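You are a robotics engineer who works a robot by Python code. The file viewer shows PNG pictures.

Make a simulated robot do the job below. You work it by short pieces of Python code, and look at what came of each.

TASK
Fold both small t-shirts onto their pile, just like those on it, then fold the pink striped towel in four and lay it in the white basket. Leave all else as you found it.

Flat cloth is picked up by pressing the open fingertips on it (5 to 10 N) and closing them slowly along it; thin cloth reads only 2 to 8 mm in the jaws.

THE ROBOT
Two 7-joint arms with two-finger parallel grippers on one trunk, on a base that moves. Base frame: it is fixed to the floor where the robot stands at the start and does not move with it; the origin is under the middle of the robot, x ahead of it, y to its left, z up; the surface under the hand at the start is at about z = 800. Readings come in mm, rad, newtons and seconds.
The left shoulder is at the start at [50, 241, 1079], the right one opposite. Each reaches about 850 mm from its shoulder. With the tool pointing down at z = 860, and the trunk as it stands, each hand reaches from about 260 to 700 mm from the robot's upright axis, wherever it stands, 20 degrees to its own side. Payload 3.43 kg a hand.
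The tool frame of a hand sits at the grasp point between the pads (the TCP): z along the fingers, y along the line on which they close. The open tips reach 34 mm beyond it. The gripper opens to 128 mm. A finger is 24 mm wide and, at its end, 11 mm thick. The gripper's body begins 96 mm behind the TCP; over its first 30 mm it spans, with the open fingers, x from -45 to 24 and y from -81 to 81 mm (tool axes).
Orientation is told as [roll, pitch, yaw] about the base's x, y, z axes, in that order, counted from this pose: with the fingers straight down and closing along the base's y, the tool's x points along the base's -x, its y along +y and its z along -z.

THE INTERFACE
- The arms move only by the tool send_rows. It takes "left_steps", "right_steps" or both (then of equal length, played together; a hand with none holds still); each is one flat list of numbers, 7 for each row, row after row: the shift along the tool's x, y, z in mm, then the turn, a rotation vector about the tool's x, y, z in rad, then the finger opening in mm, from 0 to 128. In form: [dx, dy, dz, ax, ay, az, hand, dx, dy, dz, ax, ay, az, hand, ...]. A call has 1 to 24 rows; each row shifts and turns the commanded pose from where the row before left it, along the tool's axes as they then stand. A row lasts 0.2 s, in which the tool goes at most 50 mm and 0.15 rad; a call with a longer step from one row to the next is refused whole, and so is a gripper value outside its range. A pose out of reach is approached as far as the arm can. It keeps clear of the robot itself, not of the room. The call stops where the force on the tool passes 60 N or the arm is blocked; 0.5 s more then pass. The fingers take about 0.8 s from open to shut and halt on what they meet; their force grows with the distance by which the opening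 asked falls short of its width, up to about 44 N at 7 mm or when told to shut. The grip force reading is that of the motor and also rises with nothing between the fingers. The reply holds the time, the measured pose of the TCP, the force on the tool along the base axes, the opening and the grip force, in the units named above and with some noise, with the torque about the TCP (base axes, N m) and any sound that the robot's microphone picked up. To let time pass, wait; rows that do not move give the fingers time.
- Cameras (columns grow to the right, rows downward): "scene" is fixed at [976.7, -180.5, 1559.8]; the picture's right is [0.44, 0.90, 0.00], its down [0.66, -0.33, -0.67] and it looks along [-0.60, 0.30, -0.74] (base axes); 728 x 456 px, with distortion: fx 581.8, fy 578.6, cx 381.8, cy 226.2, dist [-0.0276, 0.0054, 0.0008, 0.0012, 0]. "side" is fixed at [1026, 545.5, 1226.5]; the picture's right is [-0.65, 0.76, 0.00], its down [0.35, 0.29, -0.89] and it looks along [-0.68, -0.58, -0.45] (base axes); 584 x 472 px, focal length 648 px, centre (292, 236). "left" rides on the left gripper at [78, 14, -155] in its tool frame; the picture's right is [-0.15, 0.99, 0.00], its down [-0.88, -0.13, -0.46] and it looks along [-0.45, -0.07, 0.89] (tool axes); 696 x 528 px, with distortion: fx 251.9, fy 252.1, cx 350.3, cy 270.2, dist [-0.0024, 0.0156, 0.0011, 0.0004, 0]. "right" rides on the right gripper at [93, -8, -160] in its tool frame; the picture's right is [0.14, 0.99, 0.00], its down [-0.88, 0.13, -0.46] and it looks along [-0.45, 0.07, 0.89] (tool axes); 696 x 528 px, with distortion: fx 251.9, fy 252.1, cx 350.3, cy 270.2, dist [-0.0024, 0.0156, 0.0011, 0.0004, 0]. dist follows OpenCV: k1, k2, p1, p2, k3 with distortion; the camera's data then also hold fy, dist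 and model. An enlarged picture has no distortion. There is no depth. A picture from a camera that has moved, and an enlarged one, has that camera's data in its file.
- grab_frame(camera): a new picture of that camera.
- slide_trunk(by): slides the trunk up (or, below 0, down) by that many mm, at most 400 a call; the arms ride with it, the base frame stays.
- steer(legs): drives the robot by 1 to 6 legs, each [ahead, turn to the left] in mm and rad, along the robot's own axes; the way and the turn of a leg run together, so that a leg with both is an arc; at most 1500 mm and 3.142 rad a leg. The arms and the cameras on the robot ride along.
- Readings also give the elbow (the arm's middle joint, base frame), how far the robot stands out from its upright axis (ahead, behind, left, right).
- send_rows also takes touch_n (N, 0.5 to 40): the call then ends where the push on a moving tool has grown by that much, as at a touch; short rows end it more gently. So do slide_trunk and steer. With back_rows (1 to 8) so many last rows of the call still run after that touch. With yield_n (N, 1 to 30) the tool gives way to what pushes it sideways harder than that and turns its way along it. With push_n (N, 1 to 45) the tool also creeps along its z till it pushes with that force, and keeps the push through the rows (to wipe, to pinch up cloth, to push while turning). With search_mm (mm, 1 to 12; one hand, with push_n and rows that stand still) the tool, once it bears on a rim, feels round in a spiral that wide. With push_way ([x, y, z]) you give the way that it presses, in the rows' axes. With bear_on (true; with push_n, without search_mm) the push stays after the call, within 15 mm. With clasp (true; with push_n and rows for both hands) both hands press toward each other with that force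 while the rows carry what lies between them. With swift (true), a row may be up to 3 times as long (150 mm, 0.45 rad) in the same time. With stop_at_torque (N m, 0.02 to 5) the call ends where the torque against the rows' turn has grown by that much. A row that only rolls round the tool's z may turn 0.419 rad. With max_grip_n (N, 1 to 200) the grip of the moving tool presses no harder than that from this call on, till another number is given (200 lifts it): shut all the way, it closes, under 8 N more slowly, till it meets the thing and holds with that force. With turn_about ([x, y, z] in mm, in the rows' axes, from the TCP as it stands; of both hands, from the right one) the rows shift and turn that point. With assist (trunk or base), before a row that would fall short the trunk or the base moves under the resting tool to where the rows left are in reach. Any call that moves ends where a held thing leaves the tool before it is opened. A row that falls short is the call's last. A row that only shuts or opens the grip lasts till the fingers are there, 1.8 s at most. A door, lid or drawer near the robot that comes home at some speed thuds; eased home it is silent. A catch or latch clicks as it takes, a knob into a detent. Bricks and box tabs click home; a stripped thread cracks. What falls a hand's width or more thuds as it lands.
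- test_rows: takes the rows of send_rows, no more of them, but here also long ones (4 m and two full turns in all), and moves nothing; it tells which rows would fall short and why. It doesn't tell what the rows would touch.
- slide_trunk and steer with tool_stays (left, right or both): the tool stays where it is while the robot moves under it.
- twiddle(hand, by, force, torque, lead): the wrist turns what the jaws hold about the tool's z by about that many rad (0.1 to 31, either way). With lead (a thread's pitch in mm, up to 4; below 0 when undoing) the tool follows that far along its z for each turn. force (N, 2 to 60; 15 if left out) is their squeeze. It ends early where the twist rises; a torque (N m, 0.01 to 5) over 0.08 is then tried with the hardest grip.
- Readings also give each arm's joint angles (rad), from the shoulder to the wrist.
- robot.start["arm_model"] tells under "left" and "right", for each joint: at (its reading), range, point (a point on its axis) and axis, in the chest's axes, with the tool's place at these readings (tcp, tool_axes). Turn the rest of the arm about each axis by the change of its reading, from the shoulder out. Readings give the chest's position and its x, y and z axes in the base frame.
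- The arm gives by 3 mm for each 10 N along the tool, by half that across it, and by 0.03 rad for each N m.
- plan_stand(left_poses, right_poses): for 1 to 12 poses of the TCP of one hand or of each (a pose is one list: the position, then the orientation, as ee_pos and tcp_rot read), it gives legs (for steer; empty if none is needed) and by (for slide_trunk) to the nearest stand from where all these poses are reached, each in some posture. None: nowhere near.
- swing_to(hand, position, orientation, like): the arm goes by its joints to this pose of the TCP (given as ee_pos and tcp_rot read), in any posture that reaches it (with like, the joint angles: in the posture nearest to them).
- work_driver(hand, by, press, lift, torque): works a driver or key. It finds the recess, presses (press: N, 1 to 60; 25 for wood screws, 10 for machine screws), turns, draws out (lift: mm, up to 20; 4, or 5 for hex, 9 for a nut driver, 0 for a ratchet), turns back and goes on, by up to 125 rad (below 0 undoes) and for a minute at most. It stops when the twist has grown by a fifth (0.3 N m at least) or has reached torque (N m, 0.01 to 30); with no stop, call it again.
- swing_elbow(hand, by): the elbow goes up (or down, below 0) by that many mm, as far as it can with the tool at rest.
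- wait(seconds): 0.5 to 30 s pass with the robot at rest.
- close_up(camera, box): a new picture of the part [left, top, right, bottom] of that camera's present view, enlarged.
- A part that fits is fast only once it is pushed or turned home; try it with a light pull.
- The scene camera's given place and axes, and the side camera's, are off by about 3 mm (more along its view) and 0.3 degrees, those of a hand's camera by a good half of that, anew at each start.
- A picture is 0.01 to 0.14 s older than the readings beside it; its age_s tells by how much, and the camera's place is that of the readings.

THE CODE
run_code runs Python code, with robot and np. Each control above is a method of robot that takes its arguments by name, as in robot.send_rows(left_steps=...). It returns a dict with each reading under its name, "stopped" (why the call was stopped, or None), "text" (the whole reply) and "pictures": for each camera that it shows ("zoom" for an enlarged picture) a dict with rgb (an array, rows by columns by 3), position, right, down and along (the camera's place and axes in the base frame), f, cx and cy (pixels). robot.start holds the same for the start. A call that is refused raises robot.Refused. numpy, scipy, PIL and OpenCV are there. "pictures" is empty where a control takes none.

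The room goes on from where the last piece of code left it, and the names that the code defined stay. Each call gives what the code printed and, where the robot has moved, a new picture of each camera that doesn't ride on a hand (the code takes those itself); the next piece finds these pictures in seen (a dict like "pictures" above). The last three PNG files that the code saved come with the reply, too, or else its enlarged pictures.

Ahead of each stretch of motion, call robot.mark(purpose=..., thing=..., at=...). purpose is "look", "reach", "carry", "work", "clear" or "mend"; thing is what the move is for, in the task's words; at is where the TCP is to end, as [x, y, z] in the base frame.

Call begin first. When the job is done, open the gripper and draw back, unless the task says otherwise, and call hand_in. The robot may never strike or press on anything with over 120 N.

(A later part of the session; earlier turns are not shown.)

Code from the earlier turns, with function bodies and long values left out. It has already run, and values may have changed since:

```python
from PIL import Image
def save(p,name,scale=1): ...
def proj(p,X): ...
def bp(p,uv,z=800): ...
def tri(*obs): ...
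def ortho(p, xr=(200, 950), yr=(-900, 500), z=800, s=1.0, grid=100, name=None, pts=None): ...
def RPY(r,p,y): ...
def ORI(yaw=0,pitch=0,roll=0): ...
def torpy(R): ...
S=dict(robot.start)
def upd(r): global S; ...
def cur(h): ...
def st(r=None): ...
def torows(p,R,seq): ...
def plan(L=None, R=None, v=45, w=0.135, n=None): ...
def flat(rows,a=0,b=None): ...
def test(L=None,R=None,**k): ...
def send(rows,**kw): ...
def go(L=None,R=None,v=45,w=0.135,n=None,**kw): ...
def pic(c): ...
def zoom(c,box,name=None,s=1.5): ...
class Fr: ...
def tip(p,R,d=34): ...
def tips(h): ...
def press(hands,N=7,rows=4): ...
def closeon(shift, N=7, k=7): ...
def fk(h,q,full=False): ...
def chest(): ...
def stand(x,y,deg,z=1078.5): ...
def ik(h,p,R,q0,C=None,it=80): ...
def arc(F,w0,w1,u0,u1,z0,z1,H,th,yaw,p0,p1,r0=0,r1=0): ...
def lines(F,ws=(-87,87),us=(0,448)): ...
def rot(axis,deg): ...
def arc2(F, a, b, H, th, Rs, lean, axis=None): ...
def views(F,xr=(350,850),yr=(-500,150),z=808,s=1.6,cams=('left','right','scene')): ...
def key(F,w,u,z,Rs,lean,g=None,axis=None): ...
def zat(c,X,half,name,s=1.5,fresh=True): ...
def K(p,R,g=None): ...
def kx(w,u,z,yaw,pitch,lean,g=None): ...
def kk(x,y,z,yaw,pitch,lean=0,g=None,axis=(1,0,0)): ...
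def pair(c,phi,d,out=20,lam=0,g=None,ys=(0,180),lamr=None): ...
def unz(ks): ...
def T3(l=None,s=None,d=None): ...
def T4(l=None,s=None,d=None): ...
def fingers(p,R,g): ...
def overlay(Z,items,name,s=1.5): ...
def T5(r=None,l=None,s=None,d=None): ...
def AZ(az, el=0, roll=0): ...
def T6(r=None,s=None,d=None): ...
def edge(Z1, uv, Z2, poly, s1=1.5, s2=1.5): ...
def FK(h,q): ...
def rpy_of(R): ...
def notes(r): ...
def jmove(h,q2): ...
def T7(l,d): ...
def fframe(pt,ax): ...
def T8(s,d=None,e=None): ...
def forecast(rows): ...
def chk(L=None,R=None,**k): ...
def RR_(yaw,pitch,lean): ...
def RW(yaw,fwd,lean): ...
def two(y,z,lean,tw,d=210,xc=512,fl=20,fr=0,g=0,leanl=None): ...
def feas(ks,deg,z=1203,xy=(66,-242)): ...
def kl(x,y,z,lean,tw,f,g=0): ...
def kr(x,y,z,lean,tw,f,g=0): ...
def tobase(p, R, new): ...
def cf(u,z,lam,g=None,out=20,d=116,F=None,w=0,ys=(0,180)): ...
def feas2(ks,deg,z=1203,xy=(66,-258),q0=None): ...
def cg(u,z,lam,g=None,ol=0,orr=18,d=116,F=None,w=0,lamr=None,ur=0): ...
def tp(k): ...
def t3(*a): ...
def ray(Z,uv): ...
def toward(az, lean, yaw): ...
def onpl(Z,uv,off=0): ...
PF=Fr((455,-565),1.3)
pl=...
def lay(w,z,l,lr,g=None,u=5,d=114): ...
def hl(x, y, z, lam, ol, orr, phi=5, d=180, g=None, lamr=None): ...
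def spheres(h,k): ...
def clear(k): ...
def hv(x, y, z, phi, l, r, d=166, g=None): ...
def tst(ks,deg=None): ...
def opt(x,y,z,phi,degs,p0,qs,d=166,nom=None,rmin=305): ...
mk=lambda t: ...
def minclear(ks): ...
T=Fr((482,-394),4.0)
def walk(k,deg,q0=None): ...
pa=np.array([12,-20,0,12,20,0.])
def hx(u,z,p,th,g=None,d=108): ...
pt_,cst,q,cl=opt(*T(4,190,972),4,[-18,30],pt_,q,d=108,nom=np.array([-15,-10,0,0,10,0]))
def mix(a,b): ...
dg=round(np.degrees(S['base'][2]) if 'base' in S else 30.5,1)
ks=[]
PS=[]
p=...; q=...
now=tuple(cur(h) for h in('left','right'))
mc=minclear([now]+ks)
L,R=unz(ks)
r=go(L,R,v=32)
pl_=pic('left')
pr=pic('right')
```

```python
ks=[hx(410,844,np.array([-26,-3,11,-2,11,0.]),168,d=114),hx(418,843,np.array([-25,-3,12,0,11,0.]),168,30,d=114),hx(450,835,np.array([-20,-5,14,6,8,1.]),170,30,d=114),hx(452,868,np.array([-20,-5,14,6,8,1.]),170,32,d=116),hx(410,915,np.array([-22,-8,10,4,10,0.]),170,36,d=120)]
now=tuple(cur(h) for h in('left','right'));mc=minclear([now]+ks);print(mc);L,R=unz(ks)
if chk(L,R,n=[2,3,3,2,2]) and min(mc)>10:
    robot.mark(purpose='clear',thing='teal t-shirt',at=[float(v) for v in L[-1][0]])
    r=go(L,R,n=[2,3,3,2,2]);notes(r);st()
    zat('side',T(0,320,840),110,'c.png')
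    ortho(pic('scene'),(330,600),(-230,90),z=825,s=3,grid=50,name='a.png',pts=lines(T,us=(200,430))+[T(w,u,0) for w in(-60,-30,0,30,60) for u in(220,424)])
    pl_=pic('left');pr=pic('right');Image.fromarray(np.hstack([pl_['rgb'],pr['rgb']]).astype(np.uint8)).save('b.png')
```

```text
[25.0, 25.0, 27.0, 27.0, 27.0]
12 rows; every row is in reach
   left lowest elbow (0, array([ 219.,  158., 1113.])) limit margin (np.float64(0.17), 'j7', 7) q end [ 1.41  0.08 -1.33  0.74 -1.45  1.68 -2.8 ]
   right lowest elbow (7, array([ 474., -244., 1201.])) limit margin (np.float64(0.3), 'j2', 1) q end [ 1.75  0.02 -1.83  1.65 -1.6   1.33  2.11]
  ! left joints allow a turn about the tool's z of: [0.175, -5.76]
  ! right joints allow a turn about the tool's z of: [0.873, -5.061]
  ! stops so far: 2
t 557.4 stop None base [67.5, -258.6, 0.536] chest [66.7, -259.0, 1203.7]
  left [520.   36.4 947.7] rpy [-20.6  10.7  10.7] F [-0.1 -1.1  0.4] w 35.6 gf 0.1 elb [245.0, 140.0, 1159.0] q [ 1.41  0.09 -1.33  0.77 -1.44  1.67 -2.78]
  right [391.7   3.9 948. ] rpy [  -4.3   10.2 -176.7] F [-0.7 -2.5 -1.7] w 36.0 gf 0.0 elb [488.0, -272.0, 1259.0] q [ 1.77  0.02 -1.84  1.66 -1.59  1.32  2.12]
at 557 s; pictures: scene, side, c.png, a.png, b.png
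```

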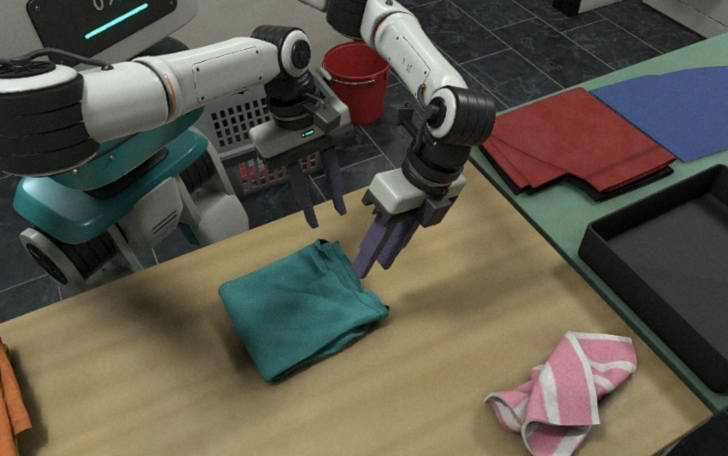

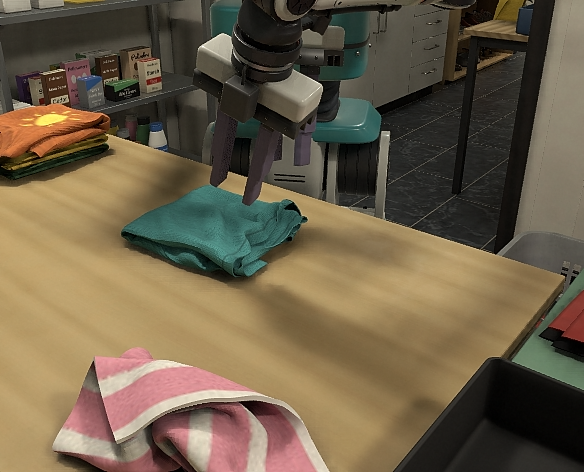

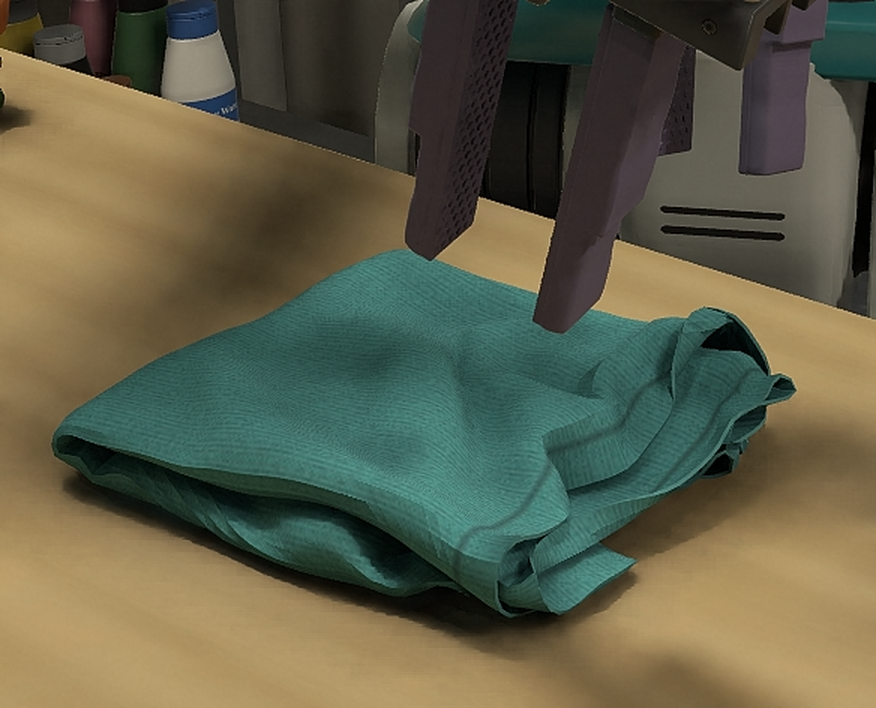

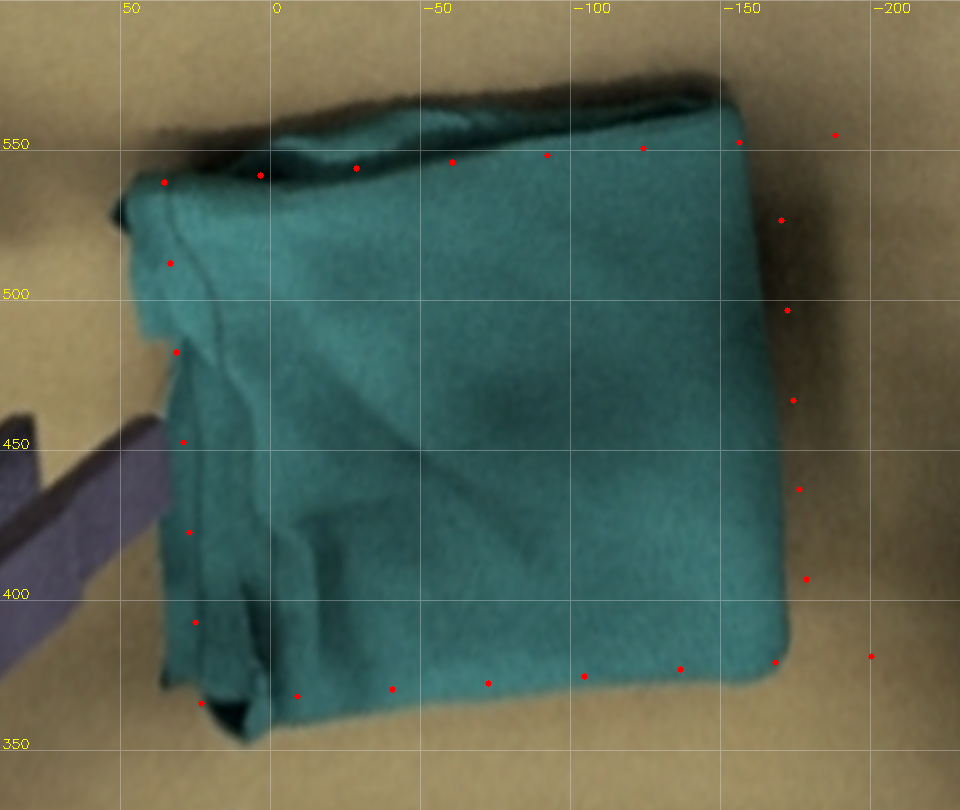

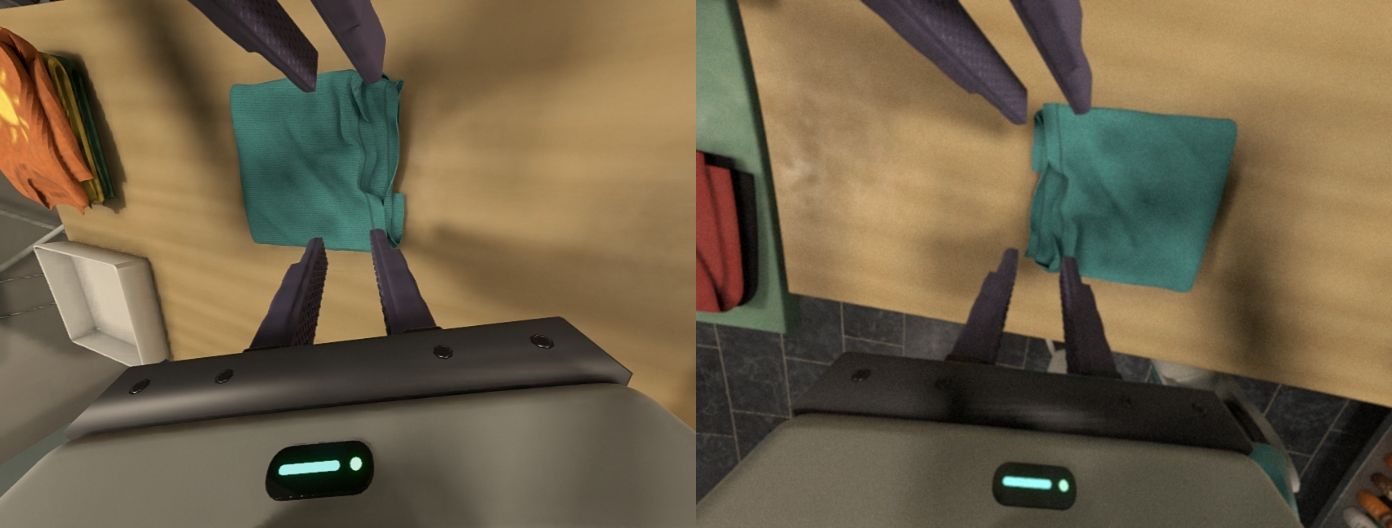

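```python
def np_(u,z,g=None,lam=0,d=120): return pair(T(1,u,z),4,d,20,lam,g)
for dg in(4,10,15):
    tg=pair(PF(125,0,1125),91.3,120,20,-20,lamr=-25)
    c_,A_=stand(66.5,-259,dg,1203);c2,A2=stand(66.5,-259,-33.5,1203);M=A_@A2.T
    pre=tuple((c_+M@(t[0]-c2),M@t[1],None) for t in tg)
    feas2([np_(240,860),np_(240,811),np_(275,905,lam=5),np_(330,1010,lam=5),pair((490,-75,1085),40,120,20,-8),pair((540,-100,1115),85,120,20,-15),pre],dg)
```

```text
4
   1203
   left 0/0.27 j6 | 0/0.35 j6 | 0/0.15 j6 | 0/0.02 j6 | 0/0.16 j6 | 0/0.48 j6 | 0/0.51 j6
   right 0/0.25 j2 | 0/0.21 j2 | 0/0.25 j2 | 0/0.15 j2 | 0/0.35 j2 | 0/0.61 j6 | 0/0.53 j6
10
   1203
   left 0/0.26 j6 | 0/0.33 j6 | 0/0.15 j6 | 0/0.02 j6 | 0/0.15 j6 | 0/0.50 j6 | 0/0.53 j6
   right 0/0.33 j2 | 0/0.29 j2 | 0/0.34 j2 | 0/0.24 j2 | 0/0.46 j2 | 0/0.60 j6 | 0/0.54 j6
15
   1203
   left 0/0.25 j6 | 0/0.20 j2 | 0/0.14 j6 | 0/0.02 j6 | 0/0.14 j6 | 0/0.51 j6 | 0/0.55 j6
   right 0/0.40 j2 | 0/0.36 j2 | 0/0.41 j2 | 0/0.32 j2 | 0/0.48 j6 | 0/0.59 j6 | 0/0.55 j6
at 557 s; pictures: none, as the robot has not moved
```

```python
robot.mark(purpose='reach',thing='teal t-shirt',at=[537,-148,845])
r=upd(robot.steer(legs=[[0,-0.39]]));notes(r);st()
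now=tuple(cur(h) for h in('left','right'))
mid=hv(*T(20,236,890),-2,(-8,-18,0),(2,18,0),126,36);n1=np_(238,862,36);n2=np_(238,813,36)
mc=minclear([now,mid,n1]);print(mc);L,R=unz([mid,n1])
if chk(L,R) and min(mc)>8:
    r=go(L,R);st()
    ZL=zat('left',T(0,240,820),200,'b.png');overlay(ZL,[tp(n2[0]),tp(n2[1])],'b.png')
    ZR=zat('right',T(0,240,820),200,'a.png');overlay(ZR,[tp(n2[0]),tp(n2[1])],'a.png')
```

```text
! stops so far: 2
t 559.1 stop None base [66.5, -260.3, 0.153] chest [66.6, -258.5, 1203.7]
  left [ 598.1 -155.8  947.5] rpy [-20.6  10.7 -11.5] F [-0.7 -2.1  0.8] w 35.6 gf 0.1 elb [382.0, 43.0, 1159.0] q [ 1.41  0.1  -1.33  0.77 -1.44  1.67 -2.78]
  right [ 466.7 -138.5  947.8] rpy [ -4.3  10.2 161.1] F [-0.6 -3.7 -1.7] w 36.0 gf 0.1 elb [452.0, -431.0, 1259.0] q [ 1.77  0.02 -1.84  1.66 -1.59  1.32  2.12]
[23.0, 25.0]
5 rows; every row is in reach
   left lowest elbow (4, array([ 380.,   36., 1140.])) limit margin (np.float64(0.26), 'j6', 4) q end [ 1.36  0.08 -1.49  0.95 -1.53  1.75 -2.34]
   right lowest elbow (4, array([ 445., -400., 1255.])) limit margin (np.float64(0.31), 'j2', 4) q end [ 1.76 -0.09 -2.    1.97 -1.87  1.28  2.21]
t 560.5 stop None base [66.5, -260.4, 0.153] chest [66.7, -259.0, 1203.8]
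  left [ 537.8 -151.5  893.8] rpy [ 0.4 20.   4.3] F [ 0.7 -1.4  3.1] w 35.6 gf 0.1 elb [381.0, 35.0, 1141.0] q [ 1.36  0.08 -1.49  0.94 -1.53  1.75 -2.34]
  right [ 394.1 -162.4  894.3] rpy [-1.000e-01  1.990e+01 -1.758e+02] F [ 0.1 -2.4  0.9] w 36.0 gf 0.1 elb [446.0, -402.0, 1252.0] q [ 1.76 -0.08 -1.99  1.97 -1.88  1.29  2.2 ]
at 560 s; pictures: scene, side, b.png, a.png
```

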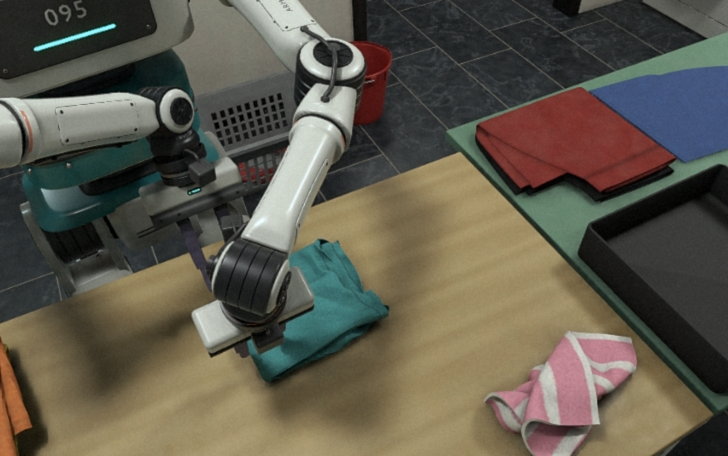

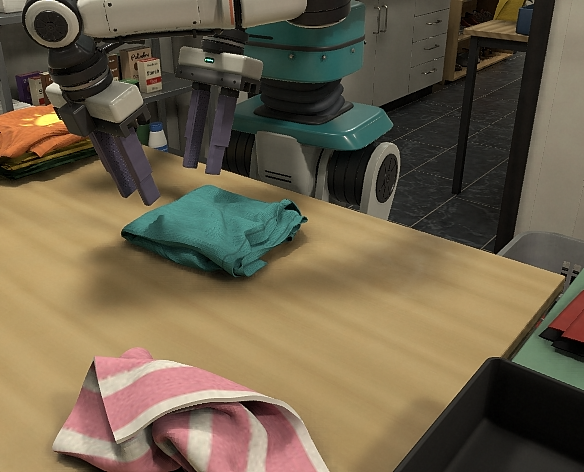

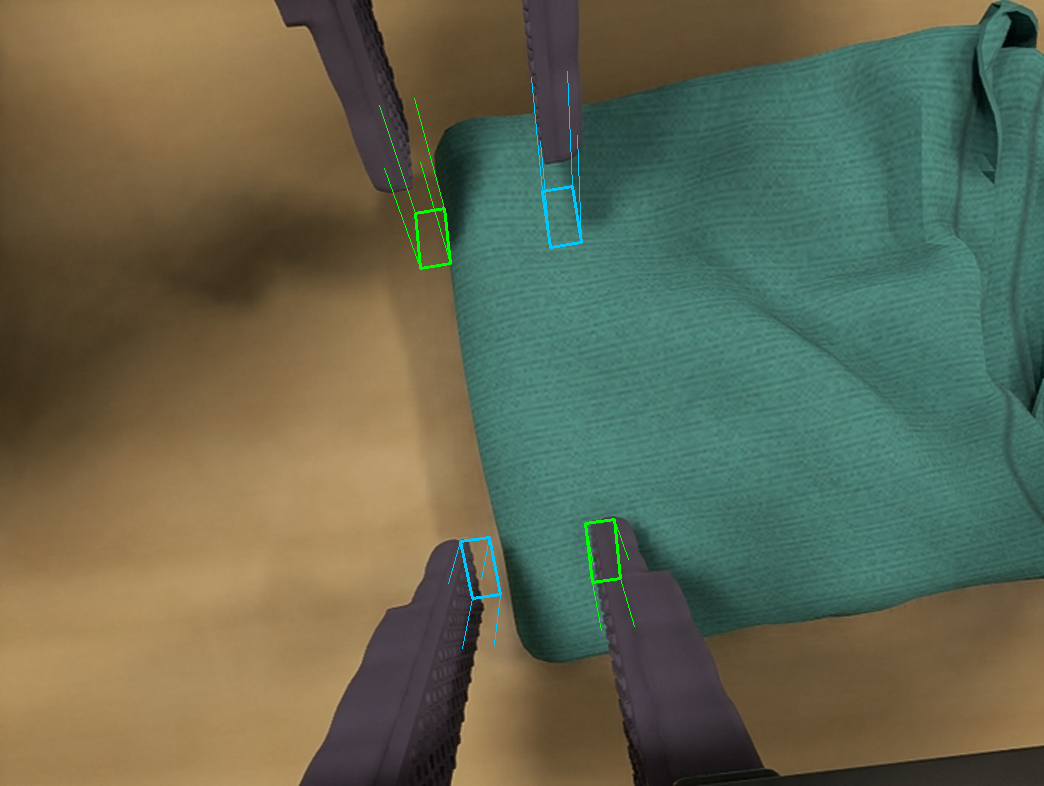

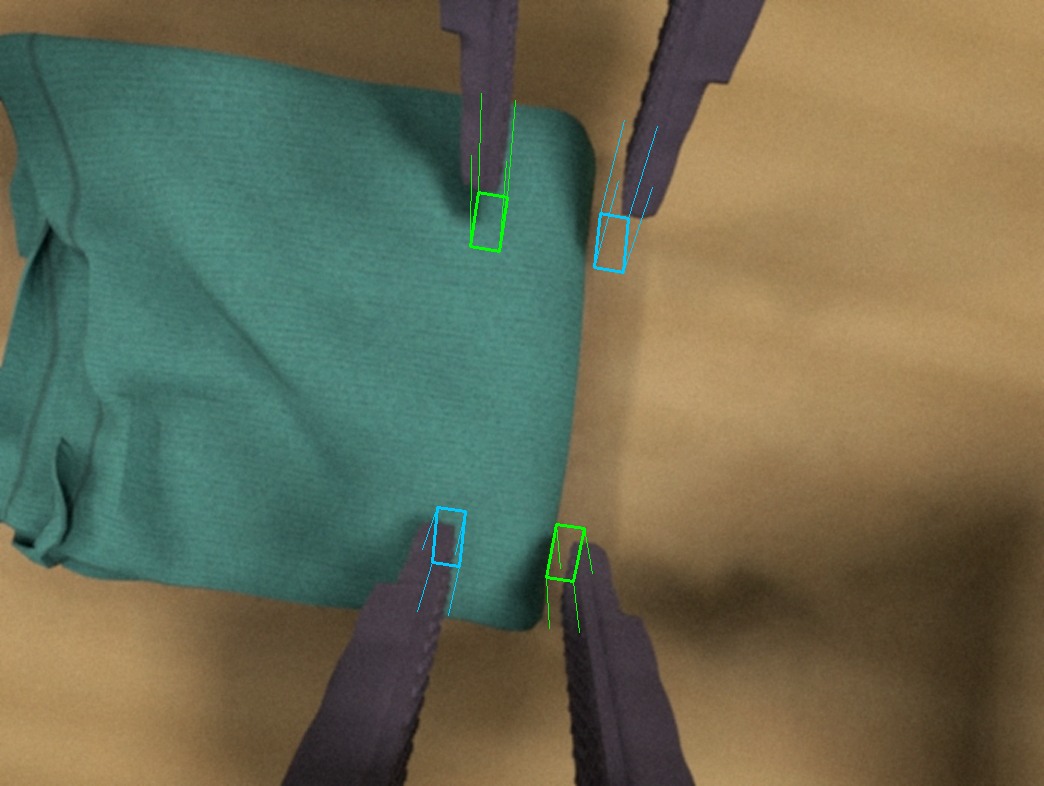

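```python
a=pair(T(3,232.5,845),5.2,120,20,0,36);b=pair(T(3,232.5,813),5.2,120,20,0,36)
L,R=unz([a,b]);r=go(L,R,n=[1,3])
r=press(['left','right'],7,3);print(tips('left'),tips('right'))
r=closeon({'left':13,'right':-13},7);notes(r);st();print(T.inv(tips('left')),T.inv(tips('right')),tips('left')[2],tips('right')[2])
ZL=zat('left',T(0,240,820),200,'b.png');zat('side',T(0,280,830),100,'c.png')
```

```text
[ 527.58476597 -157.28691698  811.99201594] [ 410.23966762 -167.00957346  811.67306611]
  ! left joints allow a turn about the tool's z of: [0.524, -5.411]
  ! right joints allow a turn about the tool's z of: [1.571, -1.92]
  ! stops so far: 2
t 564.9 stop None base [66.5, -260.4, 0.153] chest [65.8, -259.7, 1203.6]
  left [ 537.2 -145.1  843.5] rpy [-0.6 20.1  4.6] F [-0.6 -4.1  8.4] w 4.6 gf 43.8 elb [375.0, 33.0, 1117.0] q [ 1.28  0.07 -1.52  0.88 -1.56  1.66 -2.4 ]
  right [ 398.8 -156.   843.1] rpy [-1.000e-01  2.020e+01 -1.752e+02] F [-0.4 -6.3  7.1] w 6.9 gf 18.8 elb [445.0, -388.0, 1218.0] q [ 1.65 -0.13 -2.09  1.88 -1.99  1.23  2.22]
[ 60.7 244. ] [-54.6 243.5] 811.5749338199211 811.1965108180882
at 565 s; pictures: scene, side, b.png, c.png
```

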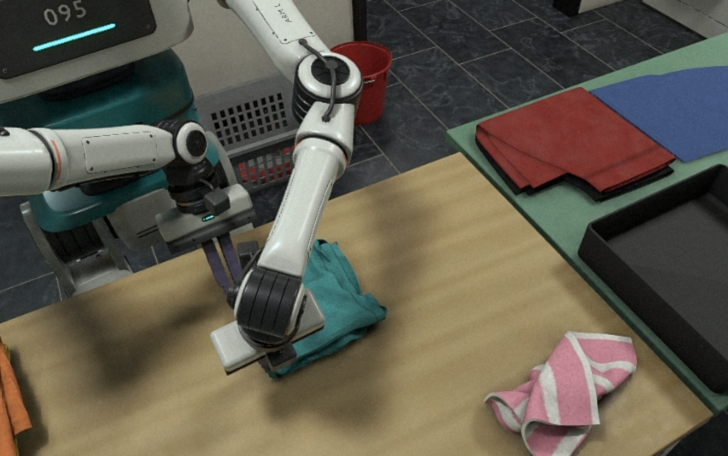

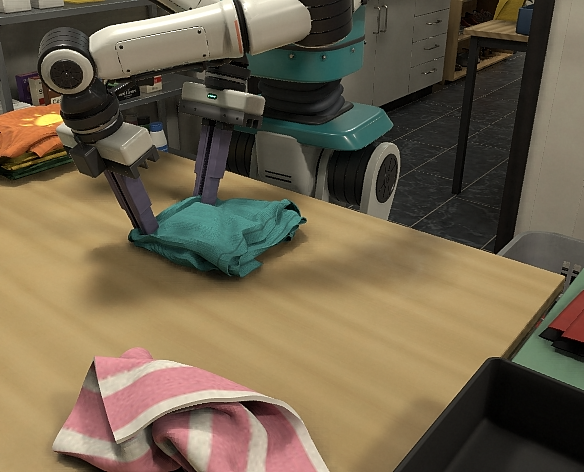

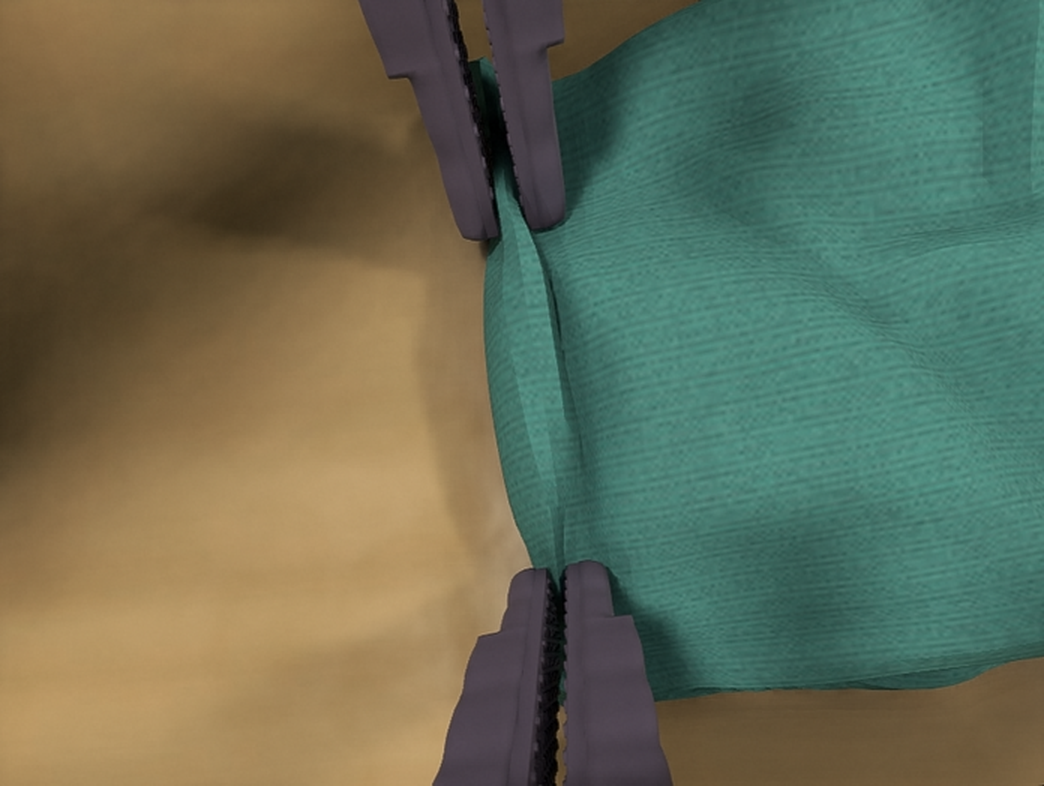

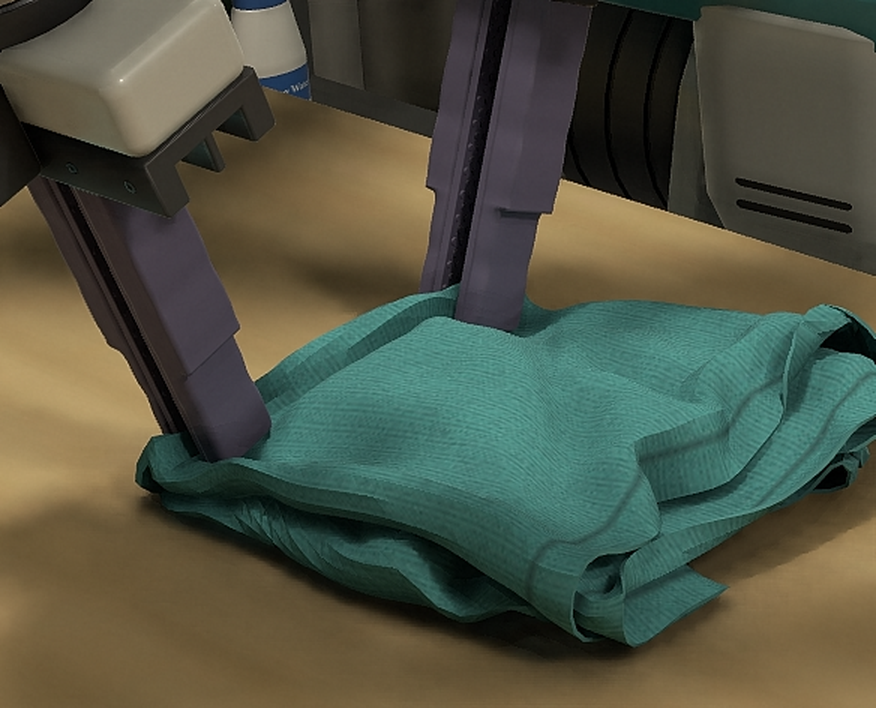

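```python
d=116
tg=pair(PF(125,0,1125),91.3,d,20,-20,lamr=-25)
pre=tuple(tobase(t[0],t[1],(66.5,-259,-33.5))+(None,) for t in tg)
ks=[pair(T(3,250,845),4,d,20,0),pair(T(3,270,905),4,d,20,-3),pair(T(3,305,960),4,d,20,-8),pair(T(3,335,1015),6,d,20,-13),pair((495,-65,1085),42,d,20,-16),pair((555,-95,1118),92,d,20,-18),pre]
now=tuple(cur(h) for h in('left','right'));mc=minclear([now]+ks);print(mc,[tp(p)[0].round() for p in pre]);L,R=unz(ks)
if chk(L,R,v=38) and min(mc)>8:
    robot.mark(purpose='carry',thing='teal t-shirt',at=[350,-495,920])
    r=go(L,R,v=38);notes(r);st()
    Z2=zat('side',(590,-130,1020),170,'c.png');Z1=zat('scene',(590,-130,1020),150,'b.png')
```

```text
[22.0, 22.0, 22.0, 22.0, 15.0, 9.0, 15.0] [array([ 610.,  -99., 1126.]), array([ 690., -183., 1126.])]
25 rows; right hand would fall short: row 4, 5 (row 4: the arm would meet the robot's body; short by 52.0 mm and 0.087 rad; another posture of the arm reaches the last pose; with assist the robot looks for a place from which the rows are in reach)
   left lowest elbow (0, array([ 377.,   43., 1133.])) limit margin (np.float64(0.08), 'j6', 6) q end [ 1.81  0.48 -1.38  1.66 -1.73  1.58  0.14]
   right lowest elbow (0, array([ 443., -390., 1239.])) limit margin (np.float64(0.02), 'j2', 6) q end [ 1.73  0.26 -1.29  0.87 -1.31  1.48 -1.6 ]
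at 565 s; pictures: scene, side
```

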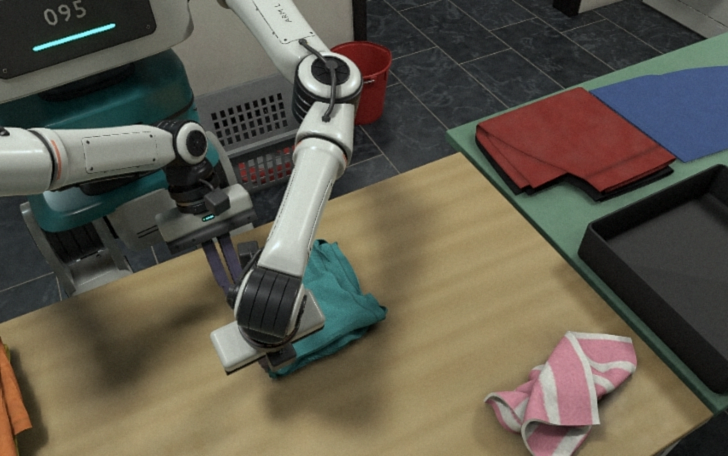

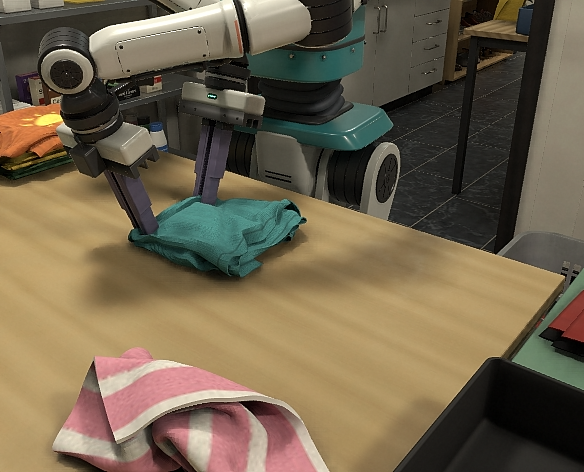

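```python
def hp(c,phi,l,r): return hv(*c,phi,l,r,d)
ks=[hp(T(3,250,845),4,(-3,-20,0),(2,20,0)),hp(T(3,270,905),4,(-10,-19,0),(5,19,0)),hp(T(3,302,962),4,(-18,-16,0),(6,16,0)),hp(T(8,328,1018),8,(-22,-14,0),(5,14,0)),hp((515,-85,1085),42,(-22,-16,0),(0,16,0)),hp((580,-110,1118),92,(-20,-20,0),(-14,20,0)),pre]
mc=minclear([now]+ks);print(mc);L,R=unz(ks)
if chk(L,R,v=38) and min(mc)>8:
    robot.mark(purpose='carry',thing='teal t-shirt',at=[350,-495,920])
    r=go(L,R,v=38);notes(r);st()
    Z2=zat('side',(620,-130,1020),170,'c.png');Z1=zat('scene',(620,-130,1020),150,'b.png')
```

```text
[23.0, 25.0, 37.0, 48.0, 42.0, 25.0, 17.0]
25 rows; every row is in reach
   left lowest elbow (0, array([ 374.,   54., 1130.])) limit margin (np.float64(0.23), 'j6', 6) q end [ 1.8   0.48 -1.36  1.66 -1.74  1.59  0.14]
   right lowest elbow (0, array([ 445., -397., 1239.])) limit margin (np.float64(0.29), 'j2', 6) q end [ 1.73  0.26 -1.3   0.87 -1.31  1.47 -1.6 ]
  ! left joints allow a turn about the tool's z of: [3.142, -2.967]
  ! right joints allow a turn about the tool's z of: [4.712, -1.396]
  ! stops so far: 2
t 571.3 stop None base [66.5, -260.3, 0.153] chest [66.8, -259.0, 1203.8]
  left [ 593.7  -96.6 1152.4] rpy [-21.7  18.9 126.1] F [-2.5  2.7  0.1] w 3.6 gf 44.1 elb [333.0, 155.0, 1270.0] q [ 1.79  0.49 -1.36  1.68 -1.76  1.59  0.15]
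  right [ 688.8 -198.2 1150.5] rpy [ 26.5  18.1 -38. ] F [ 0.1 -0.6 -0.2] w 5.9 gf 15.5 elb [458.0, -505.0, 1254.0] q [ 1.72  0.26 -1.29  0.87 -1.32  1.47 -1.59]
at 572 s; pictures: scene, side, c.png, b.png
```

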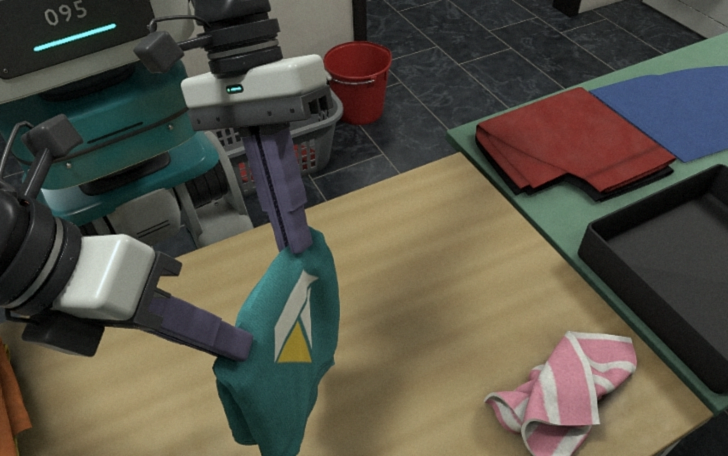

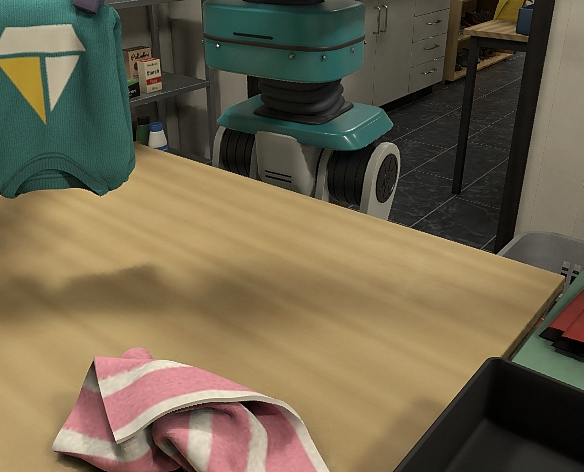

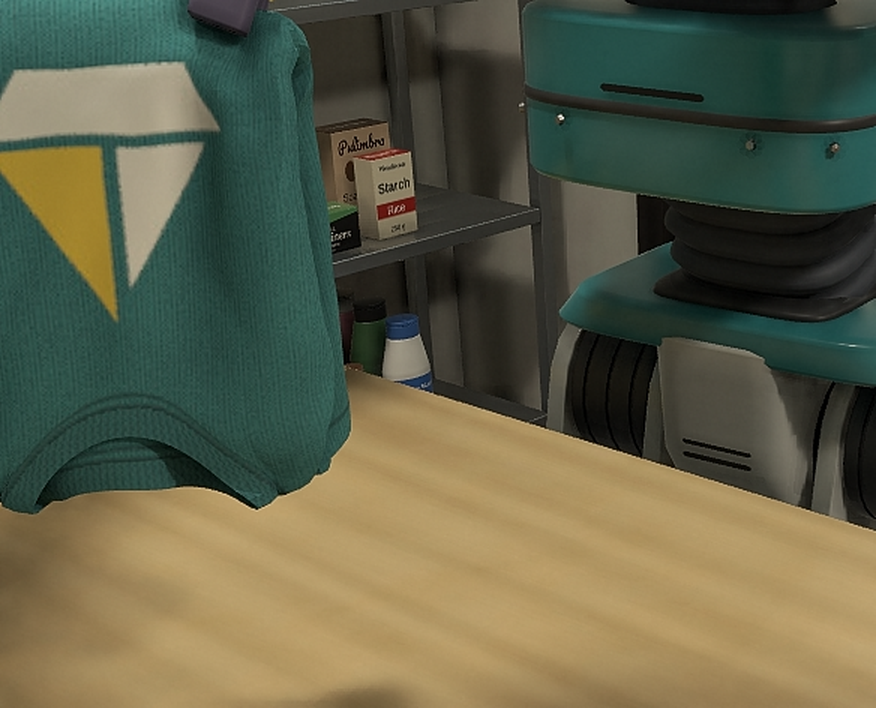

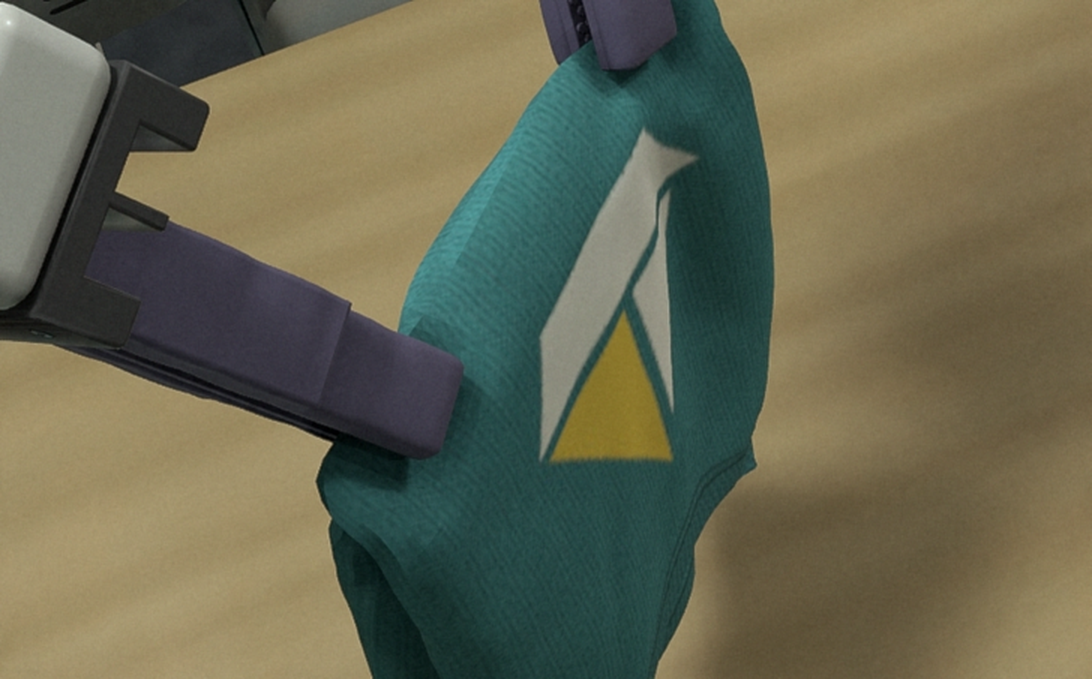

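```python
a,b=tips('left'),tips('right');e=(a-b)/np.linalg.norm(a-b);nn=np.cross(e,[0,0,1]);c0=(a+b)/2
for uv in[(258,508),(30,512),(330,468),(305,35)]:print(uv,onpl(Z2,uv,5))
print('hem',onpl(Z2,(349,432),-30))
r=upd(robot.steer(legs=[[0,-0.738]]));notes(r);st();print(PF.inv(tips('left')),PF.inv(tips('right')),tips('left')[2],tips('right')[2])
pl_=pic('left');pr=pic('right')
a=ortho(pl_,(290,680),(-700,-420),z=862,s=2,grid=50,pts=pl);b=ortho(pr,(290,680),(-700,-420),z=862,s=2,grid=50,pts=pl)
Image.fromarray(np.hstack([a,b])).save('a.png');Image.fromarray(np.hstack([pl_['rgb'],pr['rgb']]).astype(np.uint8)).save('b.png')
```

```text
(258, 508) [  41. -214.]
(30, 512) [ -65. -213.]
(330, 468) [  77. -194.]
(305, 35) [90.  0.]
hem [  81. -190.]
  ! stops so far: 2
t 574.6 stop None base [66.5, -261.8, -0.592] chest [67.1, -258.7, 1203.8]
  left [ 565.5 -493.6 1152.1] rpy [-21.6  18.9  83.7] F [-1.6  2.1 -0.4] w 3.6 gf 43.9 elb [543.0, -132.0, 1270.0] q [ 1.79  0.49 -1.36  1.68 -1.76  1.59  0.15]
  right [ 567.6 -632.5 1150.4] rpy [ 26.5  18.  -80.2] F [ 0.8 -0.7 -1.1] w 5.9 gf 15.8 elb [190.0, -704.0, 1254.0] q [ 1.72  0.26 -1.29  0.87 -1.32  1.47 -1.59]
[123.1  57.1] [124.7 -58.5] 1122.1934356941583 1121.46701667387
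at 575 s; pictures: scene, side, a.png, b.png
```

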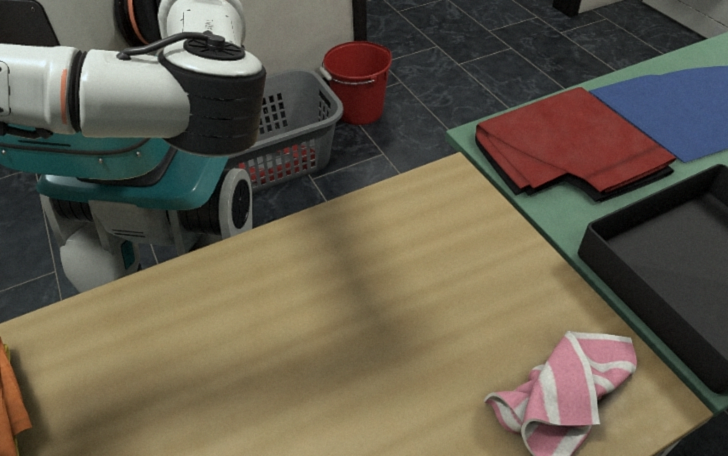

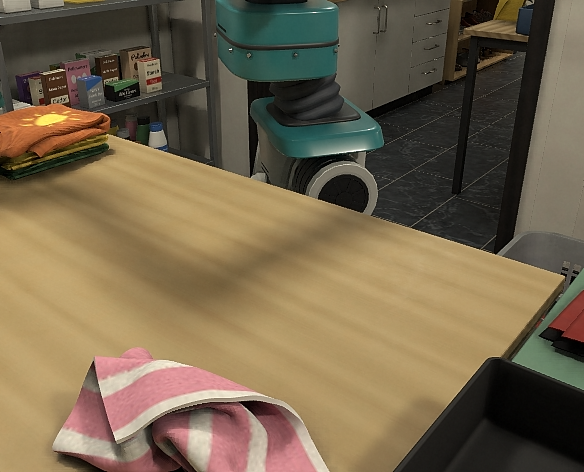

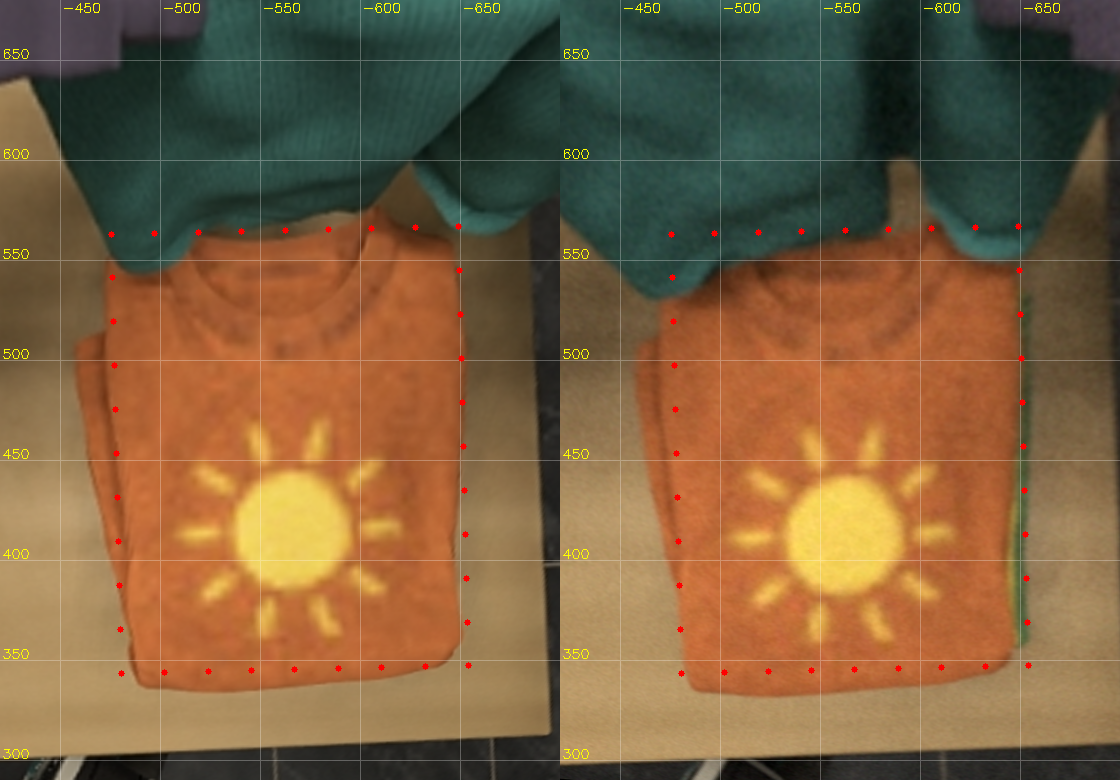

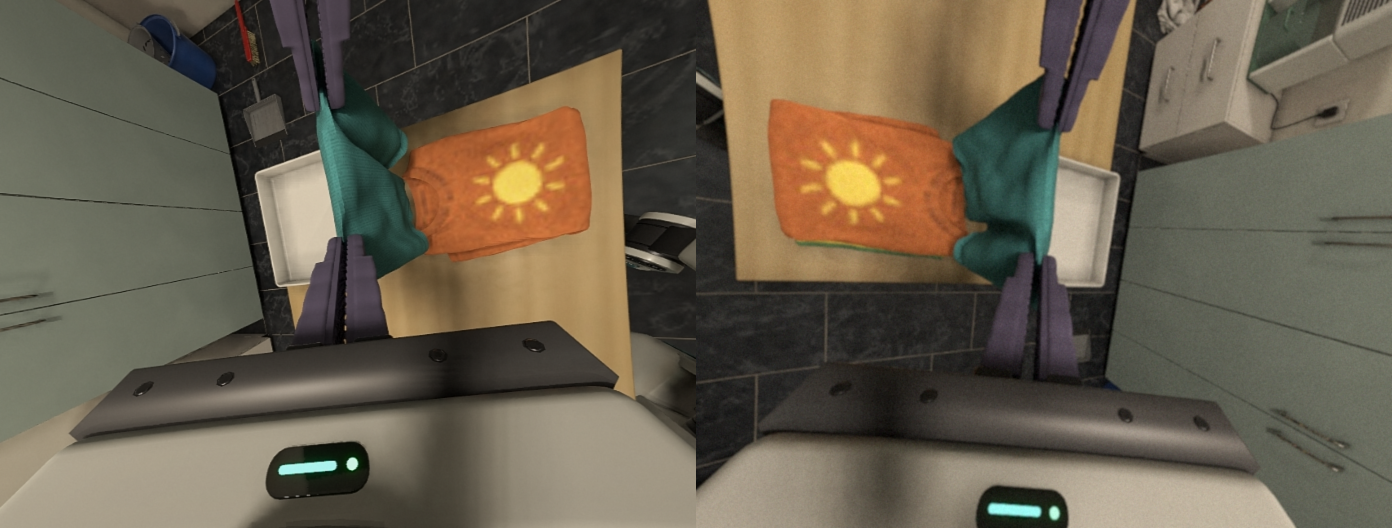

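```python
import inspect
st()
```

```text
t 574.6 stop None base [66.5, -261.8, -0.592] chest [67.1, -258.7, 1203.8]
  left [ 565.5 -493.6 1152.1] rpy [-21.6  18.9  83.7] F [-1.6  2.1 -0.4] w 3.6 gf 43.9 elb [543.0, -132.0, 1270.0] q [ 1.79  0.49 -1.36  1.68 -1.76  1.59  0.15]
  right [ 567.6 -632.5 1150.4] rpy [ 26.5  18.  -80.2] F [ 0.8 -0.7 -1.1] w 5.9 gf 15.8 elb [190.0, -704.0, 1254.0] q [ 1.72  0.26 -1.29  0.87 -1.32  1.47 -1.59]
at 575 s; pictures: none, as the robot has not moved
```

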